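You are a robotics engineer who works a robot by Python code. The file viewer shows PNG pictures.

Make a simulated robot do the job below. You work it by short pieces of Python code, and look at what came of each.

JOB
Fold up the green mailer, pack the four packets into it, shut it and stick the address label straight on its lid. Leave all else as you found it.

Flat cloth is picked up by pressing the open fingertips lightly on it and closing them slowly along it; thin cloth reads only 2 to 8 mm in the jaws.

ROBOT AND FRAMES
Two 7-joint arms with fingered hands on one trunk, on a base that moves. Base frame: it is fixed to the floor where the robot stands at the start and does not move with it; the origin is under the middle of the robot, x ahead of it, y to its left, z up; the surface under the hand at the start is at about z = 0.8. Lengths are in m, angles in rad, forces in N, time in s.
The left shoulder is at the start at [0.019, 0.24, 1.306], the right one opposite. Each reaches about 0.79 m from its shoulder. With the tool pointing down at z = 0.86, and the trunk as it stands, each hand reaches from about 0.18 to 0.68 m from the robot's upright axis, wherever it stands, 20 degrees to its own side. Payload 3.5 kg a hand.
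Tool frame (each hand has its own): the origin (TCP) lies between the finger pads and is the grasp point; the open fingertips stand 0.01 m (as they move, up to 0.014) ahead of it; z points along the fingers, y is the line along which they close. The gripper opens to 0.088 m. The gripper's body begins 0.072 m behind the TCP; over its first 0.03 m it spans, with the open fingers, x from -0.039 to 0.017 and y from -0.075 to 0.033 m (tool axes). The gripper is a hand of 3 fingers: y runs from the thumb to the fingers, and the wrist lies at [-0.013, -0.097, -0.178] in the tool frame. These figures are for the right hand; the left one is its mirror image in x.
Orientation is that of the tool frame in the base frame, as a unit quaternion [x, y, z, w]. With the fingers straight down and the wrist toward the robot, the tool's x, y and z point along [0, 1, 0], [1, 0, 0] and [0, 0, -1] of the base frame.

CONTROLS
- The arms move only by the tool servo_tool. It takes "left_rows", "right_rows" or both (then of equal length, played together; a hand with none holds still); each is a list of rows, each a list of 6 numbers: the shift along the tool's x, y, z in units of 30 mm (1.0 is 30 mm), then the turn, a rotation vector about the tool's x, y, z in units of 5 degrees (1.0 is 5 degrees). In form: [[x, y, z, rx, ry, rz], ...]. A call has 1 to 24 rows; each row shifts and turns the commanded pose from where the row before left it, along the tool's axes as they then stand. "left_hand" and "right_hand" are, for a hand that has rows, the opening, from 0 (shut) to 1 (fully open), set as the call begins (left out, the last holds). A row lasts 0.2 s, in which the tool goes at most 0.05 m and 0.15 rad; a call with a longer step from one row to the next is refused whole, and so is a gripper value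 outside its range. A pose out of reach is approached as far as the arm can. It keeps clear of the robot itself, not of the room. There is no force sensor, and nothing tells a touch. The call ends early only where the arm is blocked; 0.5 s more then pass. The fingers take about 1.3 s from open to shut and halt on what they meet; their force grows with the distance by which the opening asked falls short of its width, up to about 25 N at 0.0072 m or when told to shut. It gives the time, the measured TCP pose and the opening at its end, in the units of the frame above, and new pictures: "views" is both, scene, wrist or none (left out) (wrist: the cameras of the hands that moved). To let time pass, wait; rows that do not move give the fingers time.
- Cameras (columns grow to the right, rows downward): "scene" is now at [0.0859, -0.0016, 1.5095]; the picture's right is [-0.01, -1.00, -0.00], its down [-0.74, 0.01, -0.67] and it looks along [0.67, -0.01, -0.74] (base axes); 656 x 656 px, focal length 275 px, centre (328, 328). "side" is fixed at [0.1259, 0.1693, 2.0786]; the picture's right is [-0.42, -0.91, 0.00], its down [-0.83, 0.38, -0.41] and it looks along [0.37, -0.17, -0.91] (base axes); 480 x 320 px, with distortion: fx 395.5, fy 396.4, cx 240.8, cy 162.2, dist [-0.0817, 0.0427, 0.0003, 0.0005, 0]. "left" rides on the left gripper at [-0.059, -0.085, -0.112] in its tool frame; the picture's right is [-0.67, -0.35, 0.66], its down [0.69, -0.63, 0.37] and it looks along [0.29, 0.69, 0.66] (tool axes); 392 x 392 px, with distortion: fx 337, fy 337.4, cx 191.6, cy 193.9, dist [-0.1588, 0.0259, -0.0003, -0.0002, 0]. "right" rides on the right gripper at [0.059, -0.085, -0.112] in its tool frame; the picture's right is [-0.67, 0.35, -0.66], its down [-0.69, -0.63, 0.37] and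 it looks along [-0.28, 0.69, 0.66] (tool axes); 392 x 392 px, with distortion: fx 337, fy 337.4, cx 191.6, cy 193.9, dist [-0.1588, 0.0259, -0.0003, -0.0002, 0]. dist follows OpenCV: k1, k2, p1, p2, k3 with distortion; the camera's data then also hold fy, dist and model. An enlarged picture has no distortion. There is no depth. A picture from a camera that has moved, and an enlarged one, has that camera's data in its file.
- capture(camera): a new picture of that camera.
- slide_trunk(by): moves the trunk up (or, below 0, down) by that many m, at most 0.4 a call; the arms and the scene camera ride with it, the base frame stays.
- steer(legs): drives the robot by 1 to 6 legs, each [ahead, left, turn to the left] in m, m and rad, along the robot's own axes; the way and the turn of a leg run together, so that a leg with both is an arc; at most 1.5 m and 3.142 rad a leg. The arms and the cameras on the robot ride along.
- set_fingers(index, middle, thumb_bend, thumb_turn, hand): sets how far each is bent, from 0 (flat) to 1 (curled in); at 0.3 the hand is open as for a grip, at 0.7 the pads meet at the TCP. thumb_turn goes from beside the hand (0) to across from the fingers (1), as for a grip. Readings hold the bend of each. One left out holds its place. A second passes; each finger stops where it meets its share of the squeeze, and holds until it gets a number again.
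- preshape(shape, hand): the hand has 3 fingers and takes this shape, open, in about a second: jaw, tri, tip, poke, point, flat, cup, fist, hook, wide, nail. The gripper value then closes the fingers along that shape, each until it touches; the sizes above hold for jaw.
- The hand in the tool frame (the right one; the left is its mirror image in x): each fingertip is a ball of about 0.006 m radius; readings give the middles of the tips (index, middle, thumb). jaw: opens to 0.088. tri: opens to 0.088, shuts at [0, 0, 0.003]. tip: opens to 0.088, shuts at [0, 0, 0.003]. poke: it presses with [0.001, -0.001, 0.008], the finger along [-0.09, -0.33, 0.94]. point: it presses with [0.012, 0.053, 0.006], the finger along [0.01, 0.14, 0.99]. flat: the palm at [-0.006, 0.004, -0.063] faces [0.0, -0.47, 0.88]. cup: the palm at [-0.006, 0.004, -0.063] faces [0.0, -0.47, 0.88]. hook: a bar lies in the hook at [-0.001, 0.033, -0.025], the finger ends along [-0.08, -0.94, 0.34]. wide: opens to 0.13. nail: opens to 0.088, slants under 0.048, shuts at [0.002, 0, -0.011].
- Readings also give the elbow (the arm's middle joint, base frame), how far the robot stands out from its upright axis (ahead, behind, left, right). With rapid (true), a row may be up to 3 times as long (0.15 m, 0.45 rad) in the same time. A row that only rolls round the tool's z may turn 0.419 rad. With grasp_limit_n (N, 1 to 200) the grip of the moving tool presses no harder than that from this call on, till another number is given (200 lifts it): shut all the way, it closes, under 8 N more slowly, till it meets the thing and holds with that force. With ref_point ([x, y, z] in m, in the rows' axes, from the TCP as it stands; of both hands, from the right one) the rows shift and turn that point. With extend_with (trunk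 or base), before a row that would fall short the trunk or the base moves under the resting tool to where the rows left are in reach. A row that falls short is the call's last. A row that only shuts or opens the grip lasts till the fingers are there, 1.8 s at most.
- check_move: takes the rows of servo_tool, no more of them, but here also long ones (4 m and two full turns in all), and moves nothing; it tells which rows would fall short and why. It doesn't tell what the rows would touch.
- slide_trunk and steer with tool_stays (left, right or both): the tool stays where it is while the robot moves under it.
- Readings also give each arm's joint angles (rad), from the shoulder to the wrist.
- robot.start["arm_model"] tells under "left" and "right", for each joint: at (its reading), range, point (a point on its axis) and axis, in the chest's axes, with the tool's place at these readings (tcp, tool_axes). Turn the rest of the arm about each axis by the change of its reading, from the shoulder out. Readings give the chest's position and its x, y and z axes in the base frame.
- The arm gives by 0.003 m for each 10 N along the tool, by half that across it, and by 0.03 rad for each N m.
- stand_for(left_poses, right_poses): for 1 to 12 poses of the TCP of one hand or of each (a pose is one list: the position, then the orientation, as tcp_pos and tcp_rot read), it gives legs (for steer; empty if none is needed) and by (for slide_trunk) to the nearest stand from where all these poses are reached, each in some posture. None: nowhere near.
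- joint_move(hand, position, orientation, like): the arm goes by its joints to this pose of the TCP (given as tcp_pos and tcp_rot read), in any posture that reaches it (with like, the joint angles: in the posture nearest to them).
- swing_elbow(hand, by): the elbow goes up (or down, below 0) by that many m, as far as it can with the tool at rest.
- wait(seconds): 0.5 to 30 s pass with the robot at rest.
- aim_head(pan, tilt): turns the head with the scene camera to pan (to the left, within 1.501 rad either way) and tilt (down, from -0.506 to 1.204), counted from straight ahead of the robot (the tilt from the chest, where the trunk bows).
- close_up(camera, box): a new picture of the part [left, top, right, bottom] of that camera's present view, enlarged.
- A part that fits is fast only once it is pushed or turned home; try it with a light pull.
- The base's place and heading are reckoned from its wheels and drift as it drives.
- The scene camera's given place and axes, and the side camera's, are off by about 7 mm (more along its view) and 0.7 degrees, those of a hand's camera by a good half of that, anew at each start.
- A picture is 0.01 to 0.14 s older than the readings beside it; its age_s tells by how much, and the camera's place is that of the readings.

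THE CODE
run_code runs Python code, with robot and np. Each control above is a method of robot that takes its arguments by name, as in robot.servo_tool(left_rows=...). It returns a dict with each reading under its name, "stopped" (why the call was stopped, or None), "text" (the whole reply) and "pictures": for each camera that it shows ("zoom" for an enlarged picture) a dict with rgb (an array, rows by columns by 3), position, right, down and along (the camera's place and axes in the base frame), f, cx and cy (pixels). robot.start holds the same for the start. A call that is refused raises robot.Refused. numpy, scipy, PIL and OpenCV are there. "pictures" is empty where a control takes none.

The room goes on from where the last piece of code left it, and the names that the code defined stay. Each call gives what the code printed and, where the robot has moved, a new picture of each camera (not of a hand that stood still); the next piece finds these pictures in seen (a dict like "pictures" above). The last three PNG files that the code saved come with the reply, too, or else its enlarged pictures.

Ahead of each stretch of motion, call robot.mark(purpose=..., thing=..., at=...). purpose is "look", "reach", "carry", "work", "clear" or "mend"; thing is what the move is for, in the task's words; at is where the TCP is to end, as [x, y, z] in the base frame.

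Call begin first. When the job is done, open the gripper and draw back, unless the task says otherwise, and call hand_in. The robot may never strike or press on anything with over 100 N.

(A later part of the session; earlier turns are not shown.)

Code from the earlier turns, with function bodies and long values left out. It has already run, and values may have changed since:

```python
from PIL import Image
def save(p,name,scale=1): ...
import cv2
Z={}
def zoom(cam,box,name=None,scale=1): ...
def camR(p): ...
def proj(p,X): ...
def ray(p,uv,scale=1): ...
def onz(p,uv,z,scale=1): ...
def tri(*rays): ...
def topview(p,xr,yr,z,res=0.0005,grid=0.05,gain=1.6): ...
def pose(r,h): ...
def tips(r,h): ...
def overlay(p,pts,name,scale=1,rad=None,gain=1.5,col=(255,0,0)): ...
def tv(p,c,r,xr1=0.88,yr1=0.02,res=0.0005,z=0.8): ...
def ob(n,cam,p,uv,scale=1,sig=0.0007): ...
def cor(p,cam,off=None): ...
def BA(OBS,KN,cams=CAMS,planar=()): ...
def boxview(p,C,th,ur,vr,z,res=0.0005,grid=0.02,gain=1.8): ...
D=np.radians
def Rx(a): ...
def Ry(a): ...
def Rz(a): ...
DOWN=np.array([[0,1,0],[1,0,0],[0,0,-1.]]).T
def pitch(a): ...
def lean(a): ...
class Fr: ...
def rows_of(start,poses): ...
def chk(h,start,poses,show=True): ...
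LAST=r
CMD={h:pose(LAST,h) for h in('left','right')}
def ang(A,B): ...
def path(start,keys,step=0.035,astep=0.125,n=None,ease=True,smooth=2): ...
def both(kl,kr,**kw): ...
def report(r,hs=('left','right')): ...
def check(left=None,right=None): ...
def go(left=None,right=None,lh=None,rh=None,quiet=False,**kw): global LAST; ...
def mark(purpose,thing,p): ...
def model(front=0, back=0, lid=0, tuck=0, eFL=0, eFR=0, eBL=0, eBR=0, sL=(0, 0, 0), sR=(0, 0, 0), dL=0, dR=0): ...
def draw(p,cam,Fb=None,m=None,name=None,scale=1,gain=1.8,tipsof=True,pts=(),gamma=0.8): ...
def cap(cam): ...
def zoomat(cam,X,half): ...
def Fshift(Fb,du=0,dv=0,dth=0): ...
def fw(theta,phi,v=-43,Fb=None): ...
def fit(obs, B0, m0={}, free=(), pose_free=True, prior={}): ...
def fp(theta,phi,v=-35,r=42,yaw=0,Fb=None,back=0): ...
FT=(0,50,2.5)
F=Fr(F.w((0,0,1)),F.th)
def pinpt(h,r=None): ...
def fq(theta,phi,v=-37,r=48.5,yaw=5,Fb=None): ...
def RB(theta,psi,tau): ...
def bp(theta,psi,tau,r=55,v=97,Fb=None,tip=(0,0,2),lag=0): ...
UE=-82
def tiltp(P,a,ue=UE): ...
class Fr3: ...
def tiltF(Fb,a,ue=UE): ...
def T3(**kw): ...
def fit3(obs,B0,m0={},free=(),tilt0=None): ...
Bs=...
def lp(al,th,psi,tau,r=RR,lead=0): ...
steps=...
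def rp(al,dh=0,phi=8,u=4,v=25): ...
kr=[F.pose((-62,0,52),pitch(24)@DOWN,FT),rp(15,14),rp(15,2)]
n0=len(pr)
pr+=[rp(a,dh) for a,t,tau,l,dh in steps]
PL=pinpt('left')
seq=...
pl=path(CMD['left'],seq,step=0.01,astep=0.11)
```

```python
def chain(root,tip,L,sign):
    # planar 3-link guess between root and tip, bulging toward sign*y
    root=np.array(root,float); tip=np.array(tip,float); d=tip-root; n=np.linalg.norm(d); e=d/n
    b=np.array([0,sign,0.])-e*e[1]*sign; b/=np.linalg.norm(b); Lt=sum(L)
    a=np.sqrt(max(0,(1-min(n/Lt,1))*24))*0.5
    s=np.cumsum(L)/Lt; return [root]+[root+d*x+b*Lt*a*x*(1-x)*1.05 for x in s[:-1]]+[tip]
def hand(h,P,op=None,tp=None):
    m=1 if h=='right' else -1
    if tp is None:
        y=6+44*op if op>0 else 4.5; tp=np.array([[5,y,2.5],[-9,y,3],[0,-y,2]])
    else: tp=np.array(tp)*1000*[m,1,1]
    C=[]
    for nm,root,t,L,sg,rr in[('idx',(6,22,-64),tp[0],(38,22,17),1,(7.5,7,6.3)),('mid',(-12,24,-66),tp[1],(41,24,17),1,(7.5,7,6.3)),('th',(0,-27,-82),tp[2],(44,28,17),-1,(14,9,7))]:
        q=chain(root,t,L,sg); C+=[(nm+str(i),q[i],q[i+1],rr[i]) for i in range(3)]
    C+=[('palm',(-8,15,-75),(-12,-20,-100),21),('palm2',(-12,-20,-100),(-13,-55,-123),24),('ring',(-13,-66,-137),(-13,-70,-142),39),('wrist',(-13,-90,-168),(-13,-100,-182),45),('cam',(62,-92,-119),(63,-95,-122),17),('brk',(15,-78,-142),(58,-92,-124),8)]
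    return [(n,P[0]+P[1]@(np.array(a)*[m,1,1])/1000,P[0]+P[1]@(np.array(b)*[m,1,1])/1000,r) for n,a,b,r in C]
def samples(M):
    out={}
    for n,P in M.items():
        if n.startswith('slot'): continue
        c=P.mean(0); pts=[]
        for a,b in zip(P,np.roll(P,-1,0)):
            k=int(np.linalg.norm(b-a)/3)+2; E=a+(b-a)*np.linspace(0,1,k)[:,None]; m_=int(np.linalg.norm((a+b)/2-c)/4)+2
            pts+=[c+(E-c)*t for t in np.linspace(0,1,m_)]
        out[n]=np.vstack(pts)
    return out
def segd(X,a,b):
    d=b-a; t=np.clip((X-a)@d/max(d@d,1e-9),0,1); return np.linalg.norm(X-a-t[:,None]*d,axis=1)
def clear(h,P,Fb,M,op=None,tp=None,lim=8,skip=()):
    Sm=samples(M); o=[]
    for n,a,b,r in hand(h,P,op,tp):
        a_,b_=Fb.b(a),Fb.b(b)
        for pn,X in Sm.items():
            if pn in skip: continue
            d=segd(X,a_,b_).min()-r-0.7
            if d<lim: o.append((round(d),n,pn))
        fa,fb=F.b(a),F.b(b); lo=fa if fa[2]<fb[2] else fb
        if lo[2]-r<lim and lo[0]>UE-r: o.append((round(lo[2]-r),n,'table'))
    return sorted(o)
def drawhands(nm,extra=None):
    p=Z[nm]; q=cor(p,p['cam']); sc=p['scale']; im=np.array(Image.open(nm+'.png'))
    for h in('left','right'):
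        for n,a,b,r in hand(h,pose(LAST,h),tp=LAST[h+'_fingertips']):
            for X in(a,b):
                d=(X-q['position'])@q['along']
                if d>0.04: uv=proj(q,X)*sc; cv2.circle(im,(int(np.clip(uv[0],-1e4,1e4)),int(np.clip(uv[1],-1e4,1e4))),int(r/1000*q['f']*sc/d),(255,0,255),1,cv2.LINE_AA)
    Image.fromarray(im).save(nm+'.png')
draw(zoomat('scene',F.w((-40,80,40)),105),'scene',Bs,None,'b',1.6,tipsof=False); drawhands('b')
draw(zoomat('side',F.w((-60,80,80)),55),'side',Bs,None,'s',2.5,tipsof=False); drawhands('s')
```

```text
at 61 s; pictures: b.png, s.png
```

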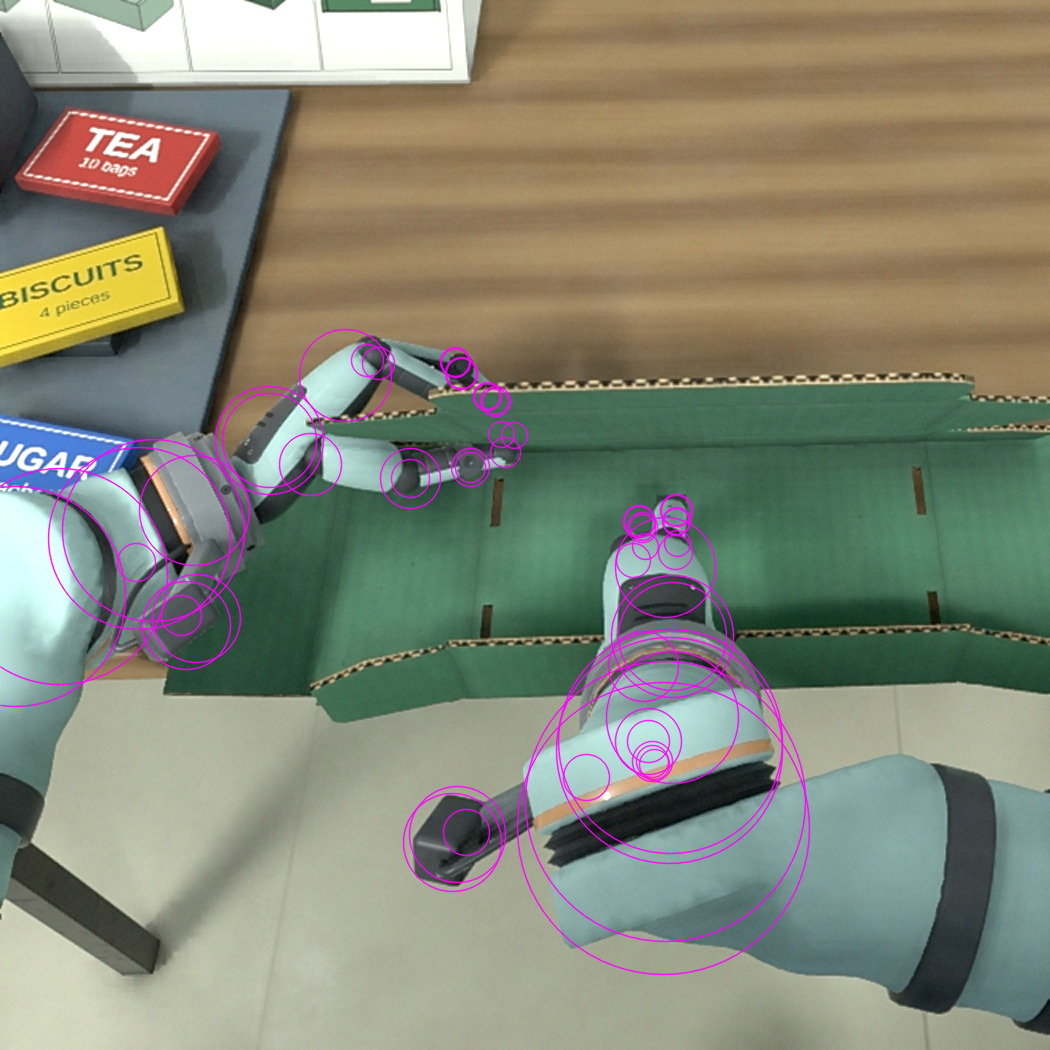

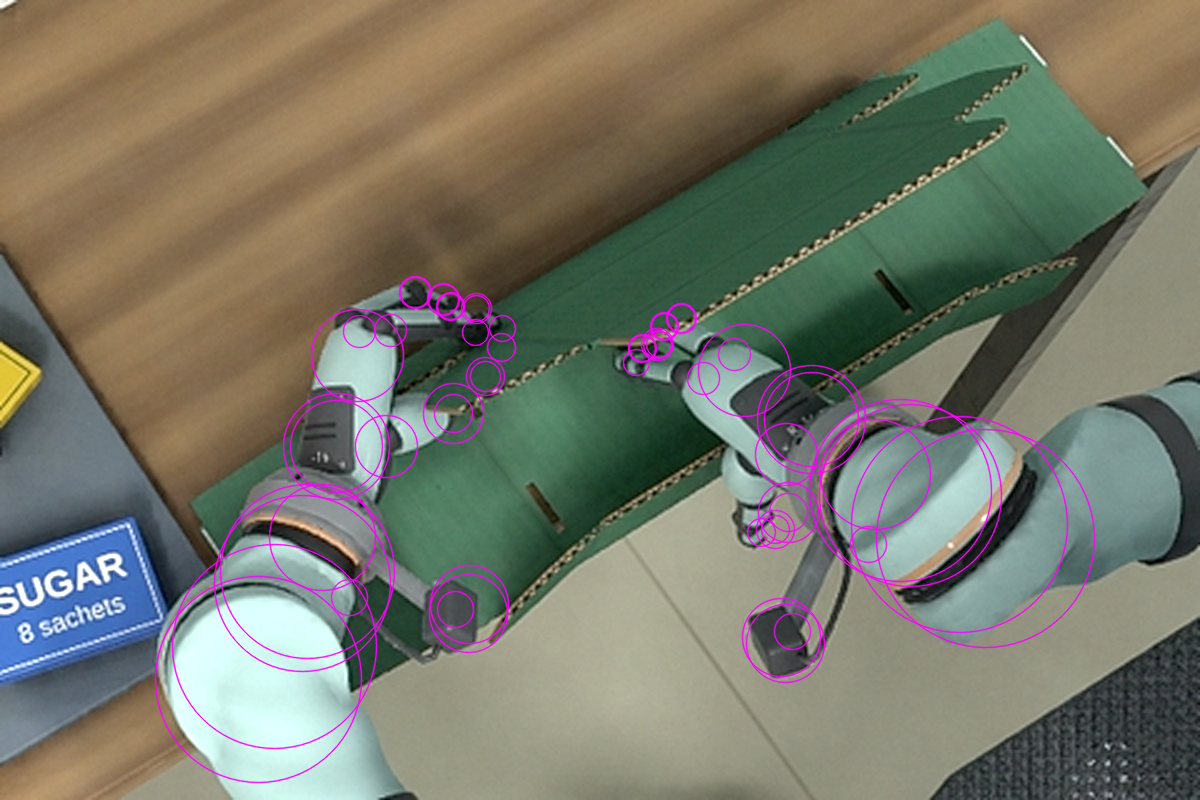

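```python
tpl=LAST['left_fingertips']; PL=pinpt('left')
print('now',clear('left',pose(LAST,'left'),Bs,model(88,118,eFL=-12),tp=tpl))
for psi,tau in [(25,22),(30,25),(35,22),(25,30),(20,28)]:
    for lead in(0,-10):
        P=lp(0,148,psi,tau,52,lead)
        print(psi,tau,lead,clear('left',P,Bs,model(78,148,-15,eFL=-12),tp=tpl,skip=('back',)),np.round(F.b(hand('left',P,tp=tpl)[-3][2])))
for u,phi in [(-20,8),(-20,18),(-25,15),(-10,18)]:
    for lid in(-10,-15,-20):
        print(u,phi,lid,clear('right',rp(0,1,phi,u,-5),Bs,model(76,147,lid),op=1,skip=('base',),lim=3))
```

```text
now [(-5, 'idx2', 'back'), (-4, 'mid2', 'back'), (-1, 'th2', 'back'), (0, 'idx2', 'lid'), (2, 'th2', 'lid'), (3, 'th1', 'back'), (3, 'th1', 'eBL'), (4, 'mid2', 'eBL'), (4, 'th2', 'dL'), (4, 'th2', 'eBL'), (5, 'th1', 'dL'), (6, 'idx2', 'dL'), (6, 'th0', 'dL'), (7, 'th0', 'eBL'), (7, 'th1', 'lid')]
25 22 0 [(-3, 'th1', 'eBL'), (-1, 'th0', 'eBL'), (-1, 'th2', 'eBL'), (0, 'th0', 'dL'), (1, 'th1', 'dL'), (1, 'th2', 'lid'), (3, 'idx2', 'lid'), (3, 'th1', 'lid'), (3, 'th2', 'dL'), (4, 'wrist', 'table'), (6, 'mid2', 'eBL'), (8, 'wrist', 'iL')] [-94. 284.  50.]
25 22 -10 [(-5, 'th1', 'eBL'), (-3, 'th0', 'dL'), (-3, 'th2', 'eBL'), (-2, 'th0', 'eBL'), (-1, 'th1', 'dL'), (-1, 'th2', 'lid'), (2, 'th1', 'lid'), (2, 'th2', 'dL'), (4, 'idx2', 'lid'), (5, 'mid2', 'eBL')] [-89. 284.  63.]
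30 25 0 [(-5, 'th0', 'dL'), (-4, 'th1', 'eBL'), (-2, 'th1', 'dL'), (-2, 'th2', 'eBL'), (0, 'th2', 'lid'), (1, 'th0', 'eBL'), (1, 'th1', 'lid'), (2, 'th2', 'dL'), (4, 'idx2', 'lid'), (5, 'mid2', 'eBL')] [-103.  277.   68.]
30 25 -10 [(-8, 'th0', 'dL'), (-5, 'th1', 'eBL'), (-4, 'th1', 'dL'), (-4, 'th2', 'eBL'), (-2, 'th2', 'lid'), (0, 'th1', 'lid'), (0, 'th2', 'dL'), (1, 'th0', 'eBL'), (4, 'idx2', 'lid'), (5, 'mid2', 'eBL')] [-94. 277.  82.]
35 22 0 [(-4, 'th0', 'dL'), (-2, 'th1', 'eBL'), (-1, 'th1', 'dL'), (-1, 'th2', 'eBL'), (0, 'th2', 'lid'), (1, 'th1', 'lid'), (2, 'th2', 'dL'), (4, 'idx2', 'lid'), (4, 'mid2', 'eBL'), (5, 'th0', 'eBL')] [-121.  268.   67.]
35 22 -10 [(-9, 'th0', 'dL'), (-4, 'th1', 'dL'), (-4, 'th1', 'eBL'), (-2, 'th2', 'eBL'), (-2, 'th2', 'lid'), (-1, 'th1', 'lid'), (-1, 'th2', 'dL'), (4, 'mid2', 'eBL'), (4, 'th0', 'eBL'), (5, 'idx2', 'lid')] [-113.  268.   84.]
25 30 0 [(-6, 'th1', 'eBL'), (-4, 'th0', 'dL'), (-3, 'th0', 'eBL'), (-3, 'th2', 'eBL'), (-2, 'th1', 'dL'), (0, 'th2', 'lid'), (2, 'th1', 'lid'), (2, 'th2', 'dL'), (3, 'idx2', 'lid'), (6, 'mid2', 'eBL')] [-79. 285.  75.]
25 30 -10 [(-7, 'th1', 'eBL'), (-5, 'th2', 'eBL'), (-4, 'th0', 'dL'), (-3, 'th0', 'eBL'), (-3, 'th1', 'dL'), (-1, 'th2', 'lid'), (0, 'th2', 'dL'), (1, 'th1', 'lid'), (4, 'idx2', 'lid'), (6, 'mid2', 'eBL')] [-70. 285.  84.]
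20 28 0 [(-7, 'th0', 'eBL'), (-6, 'th1', 'eBL'), (-3, 'th2', 'eBL'), (1, 'th0', 'dL'), (1, 'th1', 'dL'), (1, 'th2', 'lid'), (3, 'idx2', 'lid'), (3, 'th1', 'lid'), (3, 'th2', 'dL'), (7, 'mid2', 'eBL')] [-68. 291.  59.]
20 28 -10 [(-7, 'th0', 'eBL'), (-7, 'th1', 'eBL'), (-4, 'th2', 'eBL'), (-1, 'th1', 'dL'), (0, 'th0', 'dL'), (0, 'th2', 'lid'), (2, 'th1', 'lid'), (2, 'th2', 'dL'), (4, 'idx2', 'lid'), (7, 'mid2', 'eBL')] [-62. 291.  68.]
-20 8 -10 [(-3, 'palm', 'lid'), (0, 'palm', 'front'), (2, 'idx2', 'table'), (2, 'mid2', 'table')]
-20 8 -15 [(0, 'palm', 'front'), (2, 'idx2', 'table'), (2, 'mid2', 'table')]
-20 8 -20 [(0, 'palm', 'front'), (2, 'idx2', 'table'), (2, 'mid2', 'table')]
-20 18 -10 [(-14, 'palm', 'front'), (2, 'idx2', 'table'), (2, 'mid2', 'table')]
-20 18 -15 [(-14, 'palm', 'front'), (2, 'idx2', 'table'), (2, 'mid2', 'table')]
-20 18 -20 [(-14, 'palm', 'front'), (2, 'idx2', 'table'), (2, 'mid2', 'table')]
-25 15 -10 [(-11, 'palm', 'front'), (2, 'idx2', 'table'), (2, 'mid2', 'table')]
-25 15 -15 [(-11, 'palm', 'front'), (2, 'idx2', 'table'), (2, 'mid2', 'table')]
-25 15 -20 [(-11, 'palm', 'front'), (2, 'idx2', 'table'), (2, 'mid2', 'table')]
-10 18 -10 [(-11, 'palm', 'front'), (2, 'idx2', 'table'), (2, 'mid2', 'table')]
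-10 18 -15 [(-11, 'palm', 'front'), (2, 'idx2', 'table'), (2, 'mid2', 'table')]
-10 18 -20 [(-11, 'palm', 'front'), (2, 'idx2', 'table'), (2, 'mid2', 'table')]
at 61 s; pictures: none, as the robot has not moved
```

```python
pr=path(CMD['right'],[rp(0,0,6,0,22),rp(0,0,3,-20,-3)],n=5)
seq=[lp(0,t,psi,tau,r_,l) for t,psi,tau,r_,l in [(124,25,13,50.5,0),(126,25,14,51,-1),(134,26,16,51,-3),(142,27,18,51,-5),(151,28,20,51,-7)]]
pl=path(CMD['left'],seq[:2],n=3)+path(seq[1],seq[2:],step=0.007,astep=0.08)+[seq[-1]]
if check(pl,pr):
    r=go(pl,pr); print(r['left_fingertips'],Bs.b(tips(r,'left')))
    m=model(78,145,-10,eFL=-10,eFR=-10)
    draw(cap('right'),'right',Bs,m,'c',2.5,2.5); draw(zoomat('scene',F.w((0,0,40)),115),'scene',Bs,m,'b',1.6);draw(cap('left'),'left',Bs,m,'a',2.5,2.5);
```

```text
CHECK: every row is in reach
left tcp [-14.2  94.2  36.8] err [2.5 2.2 9.1] rot [-0.9 -0.5  0.6] w 0.0 tips [[-15.2, 87.0, 41.0], [-6.9, 92.4, 35.8], [-20.4, 92.5, 33.5]] elb [-386.  294.  107.]
right tcp [-107.4   -5.4   10.7] err [-0.5  0.7  3.3] rot [-0.  -0.4 -0.2] w 0.0869 tips [[-58.2, 0.0, 12.1], [-59.1, -14.4, 9.9], [-158.4, -5.3, 6.5]] elb [-298. -289.  129.]
[[-0.0063, 0.0042, 0.0037], [0.0048, 0.0048, 0.0033], [-0.0035, -0.006, 0.0021]] [[22.0492 89.6714 40.983 ]
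 [30.3175 95.0373 35.8282]
 [16.8509 95.2306 33.4654]]
at 64 s; pictures: scene, right, left, side, c.png, b.png, a.png
```

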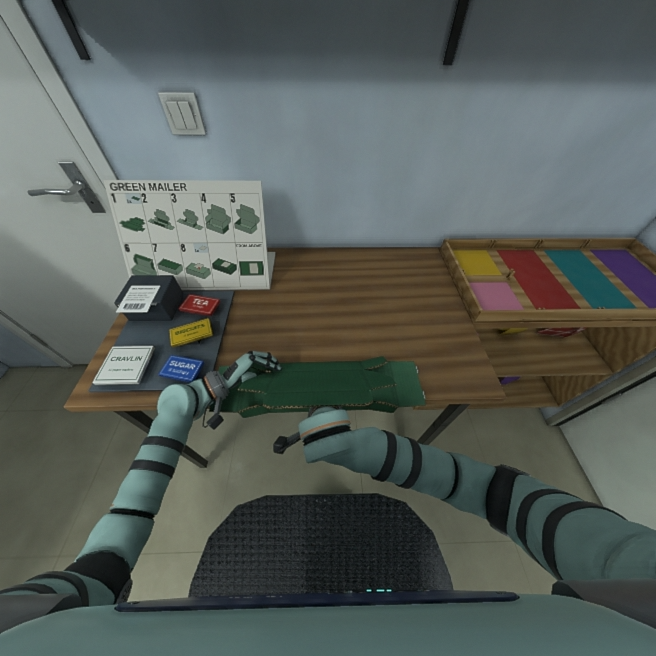

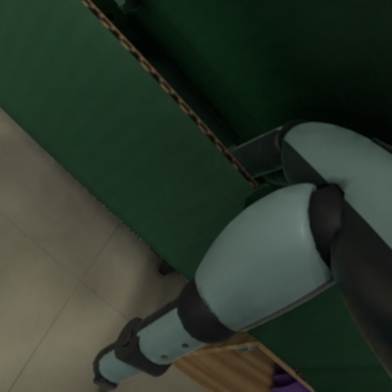

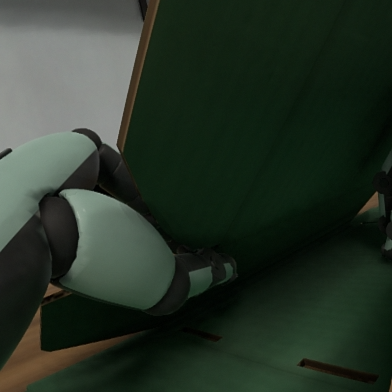

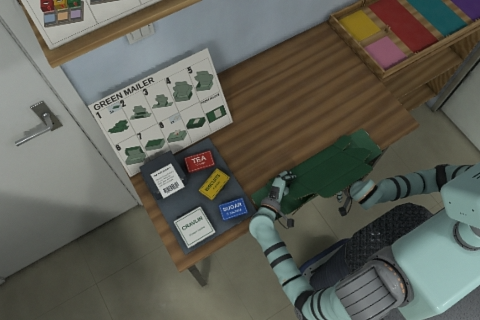

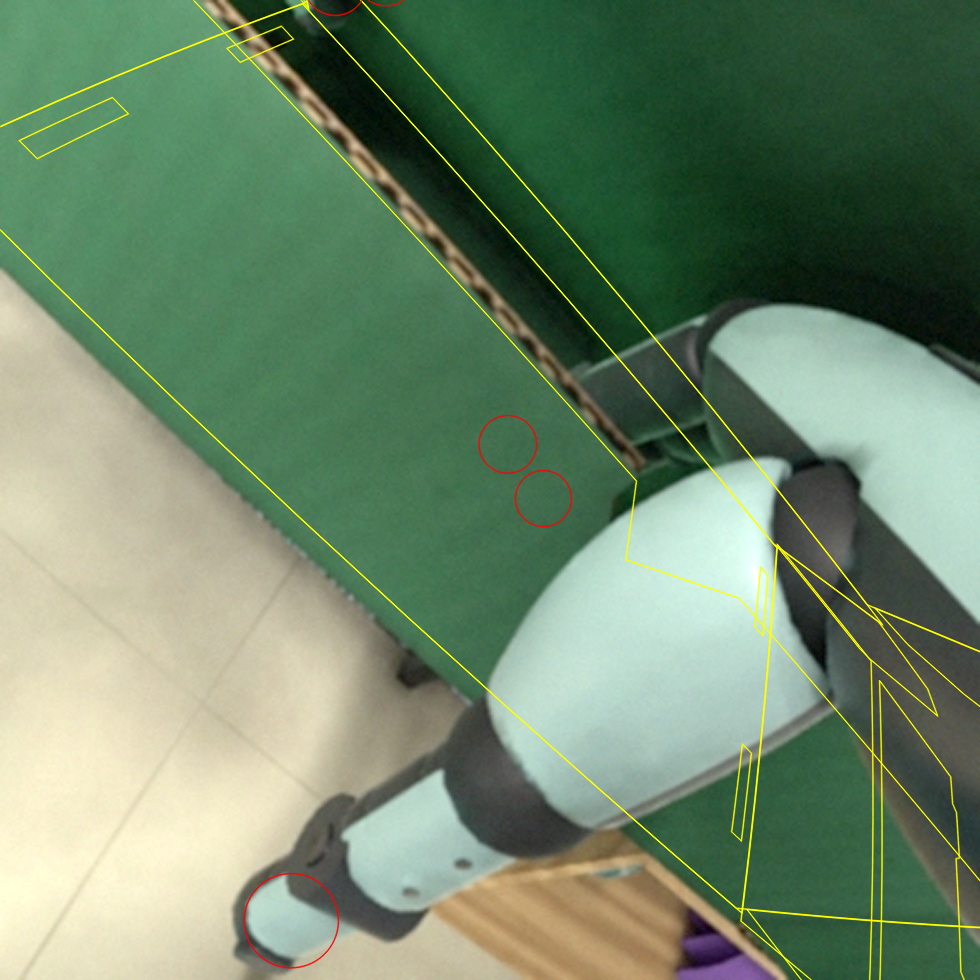

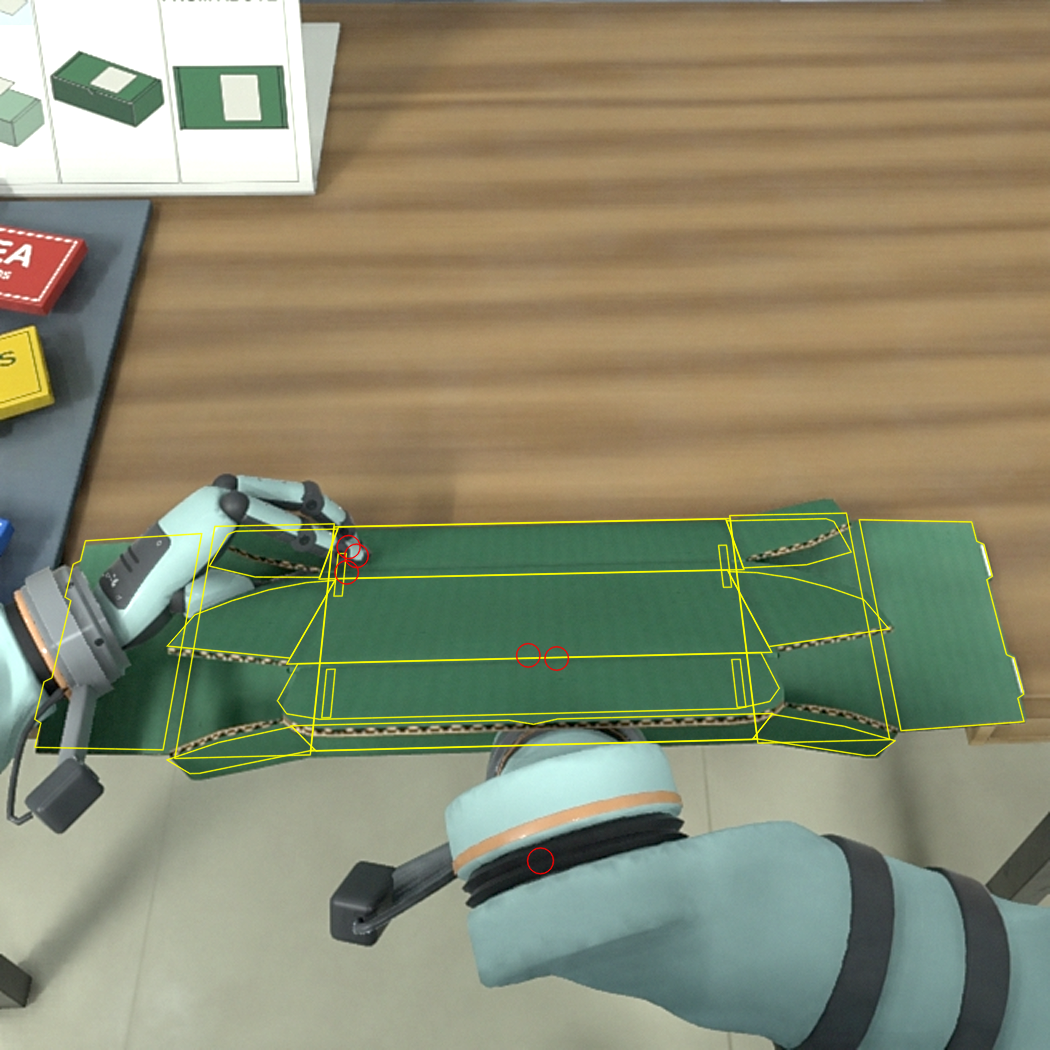

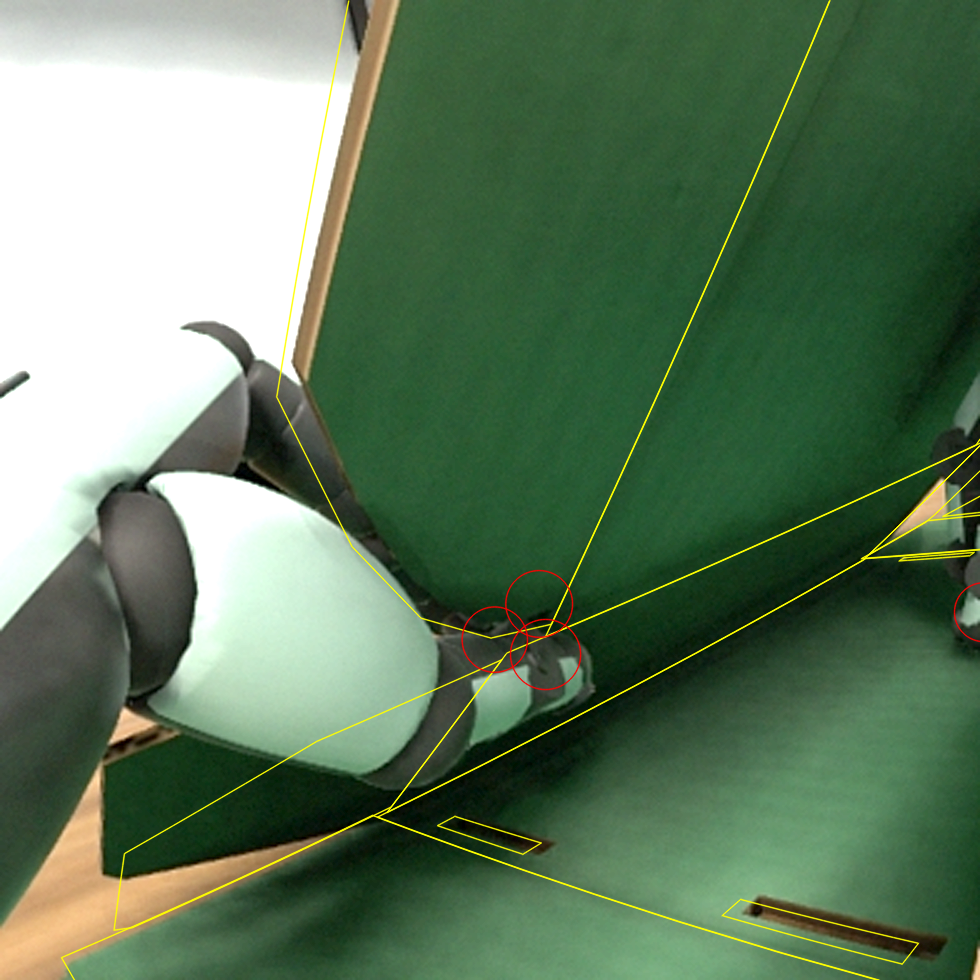

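```python
p,R=CMD['left']
pl=[(p+Bs.R@np.array([-0.0015*i,0,-0.0017*i]),R) for i in(1,2,2,2,2)]
r=go(pl,None); report(r,['right']); print(r['left_fingertips'],Bs.b(tips(r,'left')))
```

```text
left tcp [-15.3  94.3  33.9] err [4.4 2.3 9.6] rot [-1.1 -0.7  0.7] w 0.0 tips [[-15.8, 86.9, 38.3], [-7.6, 91.0, 33.3], [-21.6, 92.6, 32.0]] elb [-387.  290.  108.]
right tcp [-107.2   -5.7   10.2] err [-0.4  0.4  2.8] rot [-0.  -0.4 -0.2] w 0.0874 tips [[-58.0, -0.3, 11.6], [-56.3, -14.8, 10.1], [-157.7, -6.1, 6.1]] elb [-298. -289.  129.]
[[-0.0061, 0.0047, 0.0038], [0.0042, 0.0057, 0.0044], [-0.0043, -0.0051, 0.0012]] [[21.4489 89.5939 38.2899]
 [29.5906 93.634  33.306 ]
 [15.6432 95.3718 32.0489]]
at 65 s; pictures: scene, side
```

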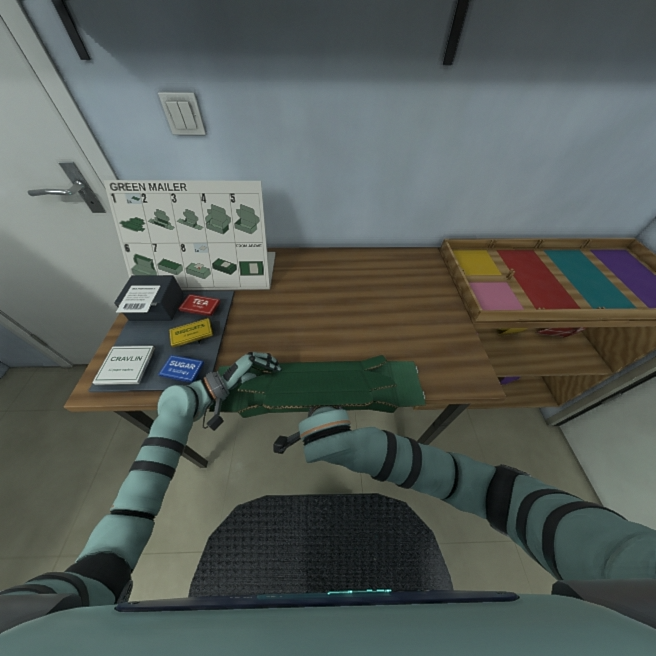

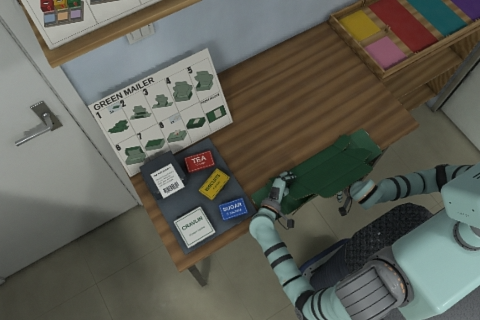

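```python
PL=np.array([-1.5,-0.5,3.]) 
seq=[lp(0,t,psi,tau,r_,l) for t,psi,tau,r_,l in [(138,27,17,53,-4),(120,25,12,54,-2),(100,24,8,54,0),(84,24,5,53,0)]]
pl=path(CMD['left'],seq,step=0.014,astep=0.12)
pr=[CMD['right']]*4+path(CMD['right'],[rp(0,0,3,-3,-6),rp(0,-5,3,-2,-6)],n=len(pl)-4)
if check(pl,pr):
    r=go(pl,pr)
    mark('clear','green mailer: back wall',CMD['left'])
    r=go([lp(0,80,24,5,53,0)]*4,None,lh=0.42); print(r['left_fingertips'])
    m=model(85,75,-5,eFL=-10,eFR=-10,eBL=-15,eBR=-15)
    draw(cap('right'),'right',Bs,m,'c',2.5,2.5); draw(zoomat('scene',F.w((0,0,70)),115),'scene',Bs,m,'b',1.6);draw(cap('left'),'left',Bs,m,'a',2.5,2.5);
```

```text
CHECK: every row is in reach
left tcp [33.6 94.9 54.8] err [0.5 1.4 1.5] rot [-0.4 -0.1  0.2] w 0.0 tips [[36.7, 89.2, 57.0], [34.8, 94.8, 45.0], [26.7, 92.7, 56.6]] elb [-309.  371.  154.]
right tcp [-90.7  -8.3  10. ] err [-1.9  0.8  7.6] rot [-0.  -1.  -0.1] w 0.0863 tips [[-41.5, -2.8, 11.9], [-43.0, -17.2, 10.8], [-141.2, -8.8, 6.2]] elb [-287. -292.  131.]
left tcp [37.8 91.9 53.4] err [ 1.2 -1.5  0.7] rot [-0.3 -0.2  0.1] w 0.0371 tips [[62.7, 85.0, 51.3], [59.5, 90.4, 37.8], [12.9, 92.7, 58.9]] elb [-298.  375.  159.]
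[[-0.0048, 0.0252, 0.0034], [0.01, 0.0244, 0.0041], [-0.0007, -0.0255, 0.001]]
at 69 s; pictures: scene, right, left, side, c.png, b.png, a.png
```

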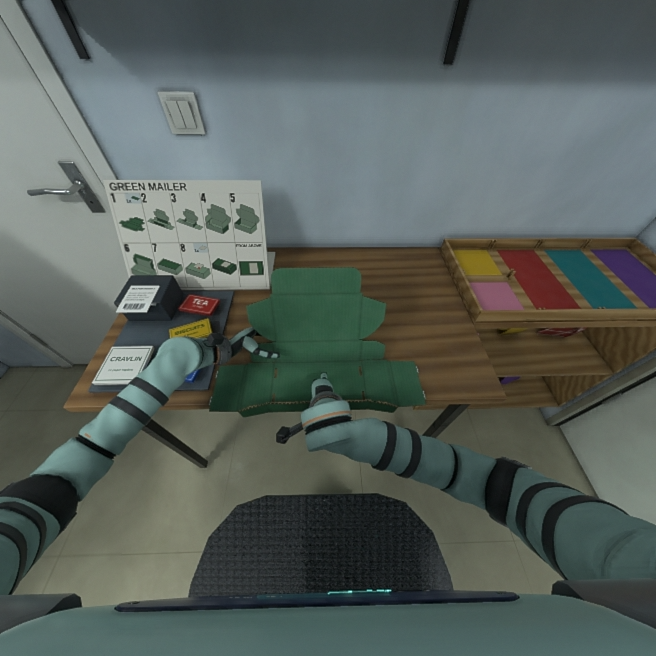

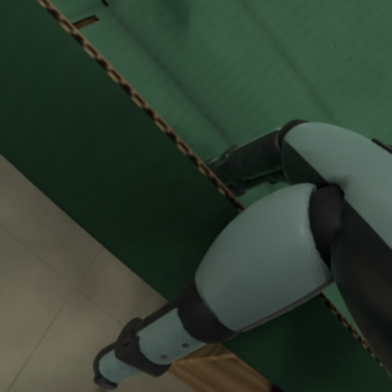

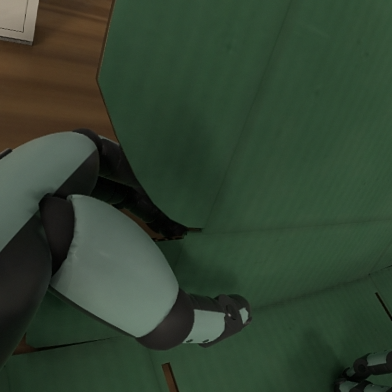

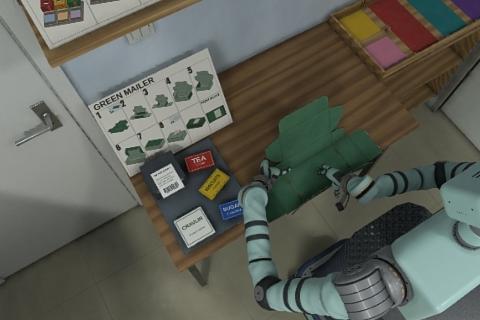

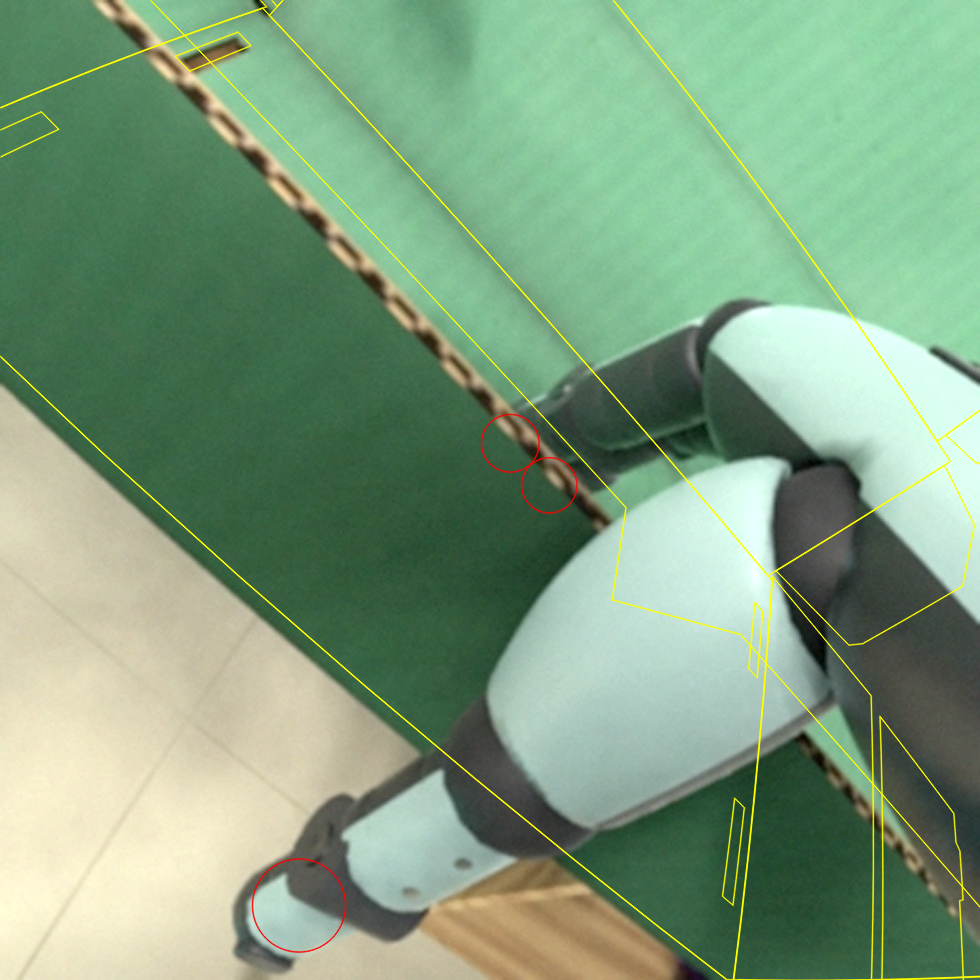

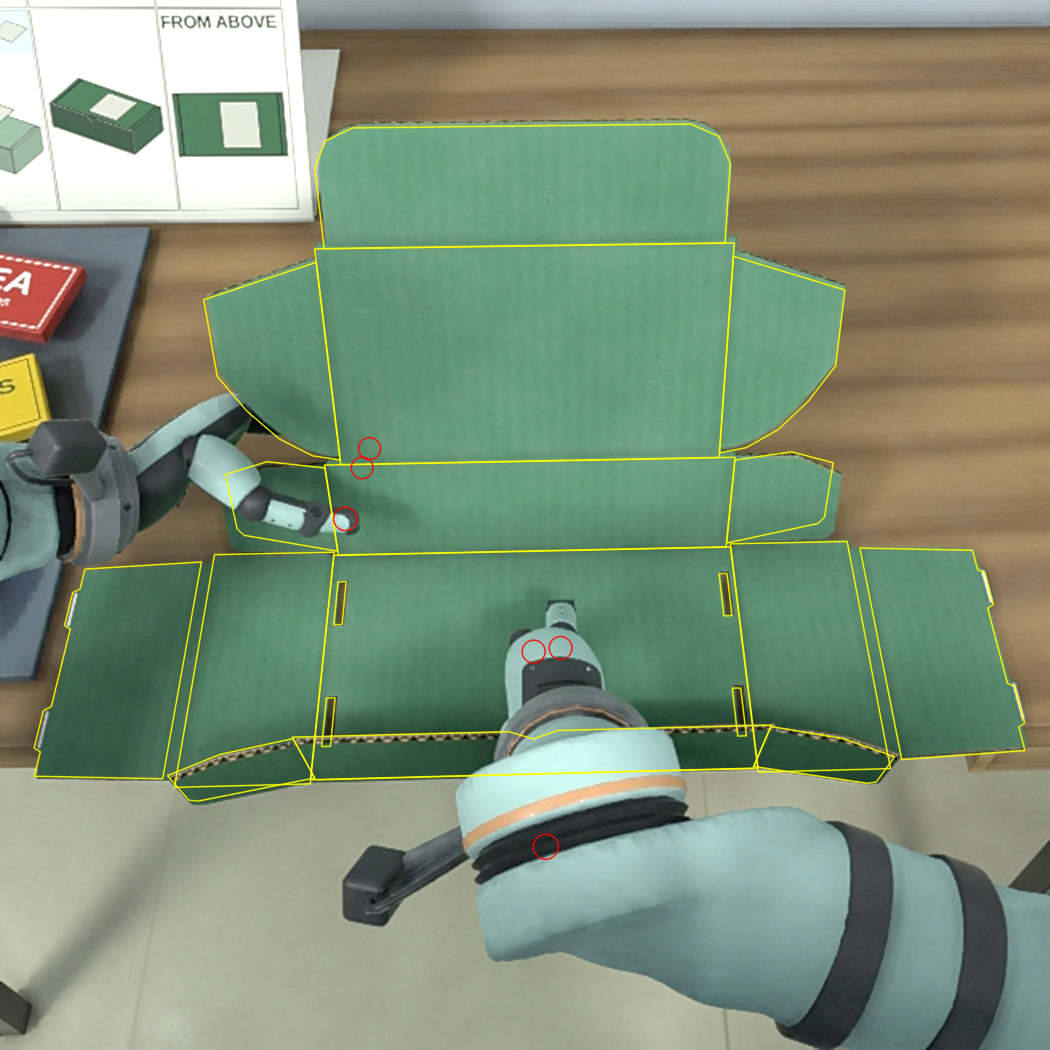

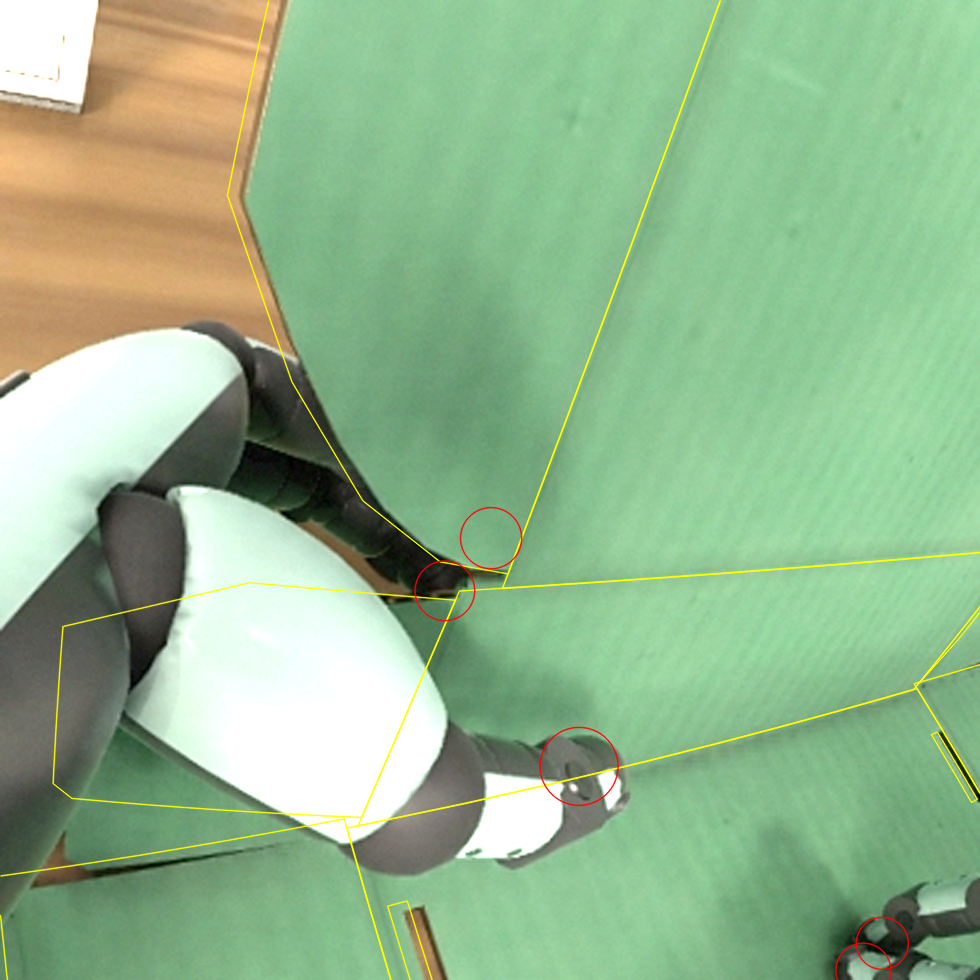

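```python
MV=np.diag([1,-1,1.]); MX=np.diag([-1,1,1.])
def mpose(s,Fb,p,R,tip=(0,0,0)):
    # a pose written for the left hand; s=-1 mirrors it for the right
    if s>0: return Fb.pose(p,R,tip)
    return Fb.pose(MV@np.array(p,float),MV@R@MX,MX@np.array(tip,float))
def earpt(t,th,eps,a=47,b=30):
    # t=+1 back, -1 front; left side
    er=np.array([t*np.cos(D(th)),0,np.sin(D(th))]); n=np.array([-t*np.sin(D(th)),0,np.cos(D(th))]); v=np.array([0,1.,0])
    d=np.cos(D(eps))*v+np.sin(D(eps))*n; o=np.sin(D(eps))*v-np.cos(D(eps))*n
    return np.array([64*t,108,1.5])+b*er+a*d,o
def touch(s,Fb,c,o,R,balls,rad=6.7):
    balls=np.array(balls,float); mid=balls.mean(0); sup=max((balls-mid)@R.T@(-o))+rad
    return mpose(s,Fb,c+o*sup,R,mid)
FB=[(-4.8,25,3.4),(10,24.5,4)]
def bear(s,Fb,eps,th=76,psi=24,tau=5,roll=86,a=47,b=31,gap=0):
    c,o=earpt(1,th,eps,a,b); return touch(s,Fb,c,o,RB(roll,psi,tau),FB,6.7+gap)
BE=[(-5,24,5,82,8),(15,24,5,84,0),(35,24,4,86,0),(55,24,2,88,0),(75,24,2,88,0),(95,24,4,88,0),(115,24,8,88,0),(135,24,12,88,0),(152,24,15,88,0)]
for eps,psi,tau,roll,gap in BE:
    P=bear(1,Bs,eps,76,psi,tau,roll,gap=gap)
    print(eps,np.round(Bs.b(P[0])),clear('left',P,Bs,model(82,76,-5,eFL=-10,eBL=eps),op=0.42,lim=5))
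ks=[bear(1,Bs,e,76,psi,tau,roll,gap=g) for e,psi,tau,roll,g in BE]
check(path(CMD['left'],ks,step=0.016))
```

```text
-5 [ 66. 158.  35.] []
15 [ 44. 160.  40.] [(-1, 'idx2', 'eBL'), (2, 'mid2', 'eBL')]
35 [ 28. 156.  43.] [(0, 'idx2', 'eBL'), (4, 'mid2', 'eBL')]
55 [ 15. 146.  45.] [(0, 'idx2', 'eBL')]
75 [  5. 133.  47.] [(0, 'idx2', 'eBL')]
95 [  1. 117.  49.] [(1, 'idx2', 'eBL')]
115 [  3. 101.  49.] [(1, 'idx2', 'eBL'), (4, 'mid2', 'eBL')]
135 [11. 87. 48.] [(-1, 'idx1', 'eBL'), (-1, 'idx2', 'eBL'), (-1, 'mid1', 'eBL'), (-1, 'mid2', 'eBL'), (4, 'idx0', 'eBL'), (4, 'mid0', 'eBL')]
152 [21. 78. 46.] [(-8, 'idx0', 'eBL'), (-7, 'idx1', 'eBL'), (-7, 'mid0', 'eBL'), (-7, 'mid2', 'eBL'), (-6, 'idx2', 'eBL'), (-6, 'mid0', 'back'), (-6, 'mid1', 'back'), (-6, 'mid1', 'eBL'), (0, 'idx0', 'back'), (0, 'idx1', 'back'), (4, 'idx0', 'lid'), (4, 'idx1', 'lid'), (5, 'mid2', 'back')]
CHECK: every row is in reach
at 69 s; pictures: scene, side
```

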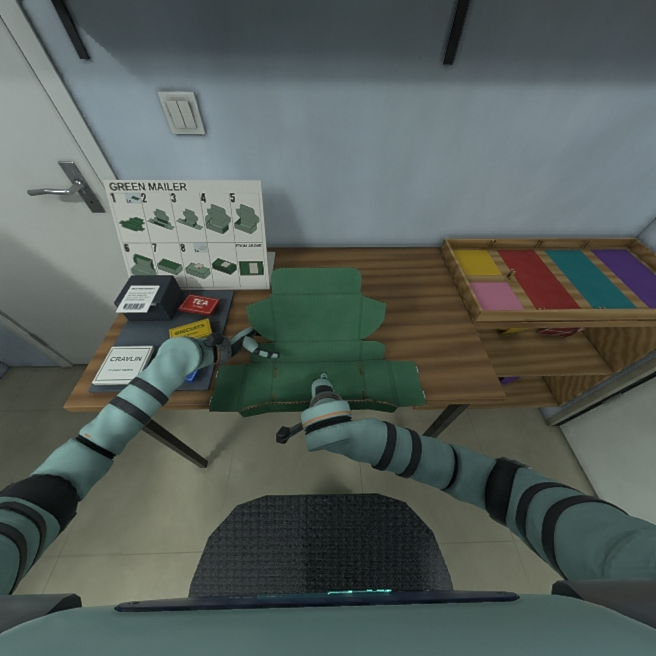

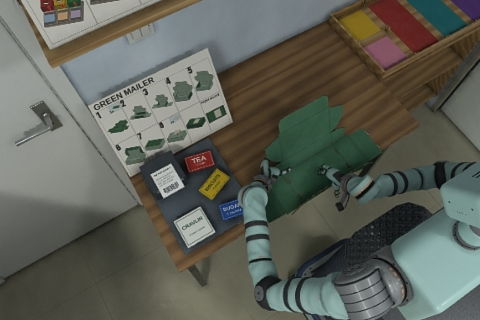

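```python
BE=[(-5,24,5,82,8),(15,24,4,84,0),(35,24,2,86,0),(55,24,0,88,0),(75,24,-2,88,0),(95,24,-4,88,0),(115,25,-6,88,0),(135,27,-9,88,0),(154,29,-16,88,0)]
for eps,psi,tau,roll,gap in BE[4:]:
    P=bear(1,Bs,eps,76,psi,tau,roll,gap=gap)
    print(eps,np.round(Bs.b(P[0])),clear('left',P,Bs,model(82,76,-5,eFL=-10,eBL=eps),op=0.42,lim=8))
ks=[bear(1,Bs,e,76,psi,tau,roll,gap=g) for e,psi,tau,roll,g in BE]
pl=path(CMD['left'],ks[:1],step=0.022)+path(ks[0],ks[1:],step=0.015); print(len(pl))
for P in pl[:4]: print(clear('left',P,Bs,model(82,74,-5,eFL=-10,eBL=-4),op=0.42,lim=3))
check(pl)
```

```text
75 [  5. 131.  46.] [(0, 'idx2', 'eBL'), (6, 'mid2', 'eBL')]
95 [  0. 114.  47.] [(1, 'idx2', 'eBL'), (5, 'mid2', 'eBL')]
115 [ 2. 96. 46.] [(1, 'idx2', 'eBL'), (4, 'mid2', 'eBL')]
135 [ 9. 79. 44.] [(1, 'idx2', 'eBL'), (3, 'mid2', 'eBL'), (5, 'idx1', 'eBL'), (6, 'mid1', 'eBL')]
154 [21. 65. 40.] [(-2, 'ring', 'eFL'), (1, 'idx2', 'eBL'), (1, 'mid1', 'eBL'), (1, 'mid2', 'eBL'), (2, 'idx1', 'eBL'), (7, 'palm2', 'eFL')]
15
[]
[]
[]
[]
CHECK: every row is in reach
at 69 s; pictures: scene, side
```

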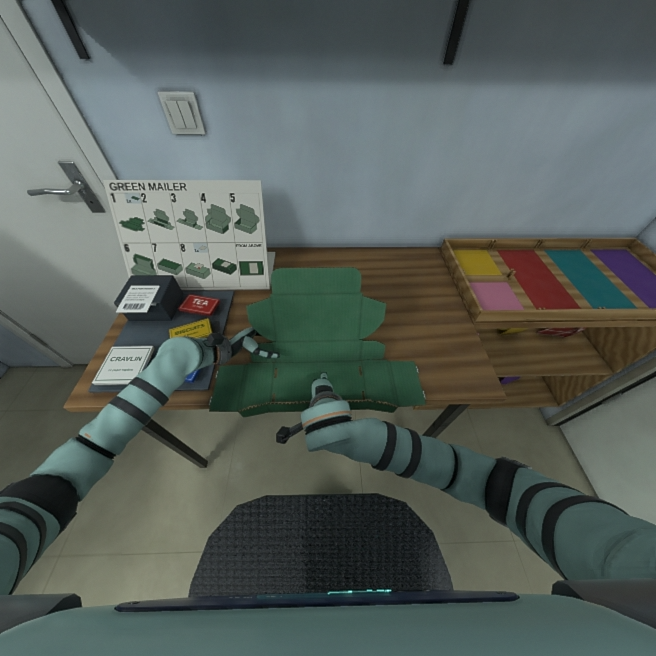

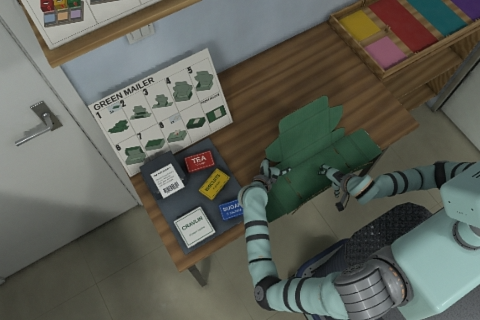

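```python
BE=[(-5,24,5,82,8),(15,24,4,84,0),(35,24,2,86,0),(55,24,0,88,0),(75,25,-2,88,0),(95,27,-4,88,0),(115,29,-6,88,0),(135,32,-9,88,0),(154,35,-16,88,0)]
ks=[bear(1,Bs,e,76,psi,tau,roll,gap=g) for e,psi,tau,roll,g in BE]
pl=path(CMD['left'],ks[:1],step=0.022)+path(ks[0],ks[1:7],step=0.015)
mark('work','green mailer: back left ear',ks[-1])
r=go(pl,None); report(r,['right'])
def views(Fb,m,hs=('left',),c=(0,0,60),half=115):
    draw(zoomat('scene',F.w(c),half),'scene',Fb,m,'b',1.6)
    if 'left' in hs: draw(cap('left'),'left',Fb,m,'a',2.5,2.5)
    if 'right' in hs: draw(cap('right'),'right',Fb,m,'c',2.5,2.5)
    if 'side' in hs: draw(zoomat('side',F.w(c),half*0.5),'side',Fb,m,'s',2.5)
views(Bs,model(82,76,-5,eFL=-10,eFR=-10,eBL=115,eBR=-4))
```

```text
left tcp [-35.7  92.8  46.2] err [ 0.  -0.5 -0.3] rot [-0.4  0.2  0.3] w 0.0364 tips [[-12.2, 90.2, 49.6], [-11.4, 96.5, 35.8], [-60.9, 89.1, 46.0]] elb [-416.  352.  125.]
right tcp [-88.6  -8.    9.6] err [0.2 1.  7.2] rot [-0.  -1.1 -0.1] w 0.0873 tips [[-39.5, -2.5, 11.7], [-38.6, -17.7, 10.7], [-137.6, -7.8, 4.7]] elb [-282. -292.  136.]
at 72 s; pictures: scene, left, side, b.png, a.png
```

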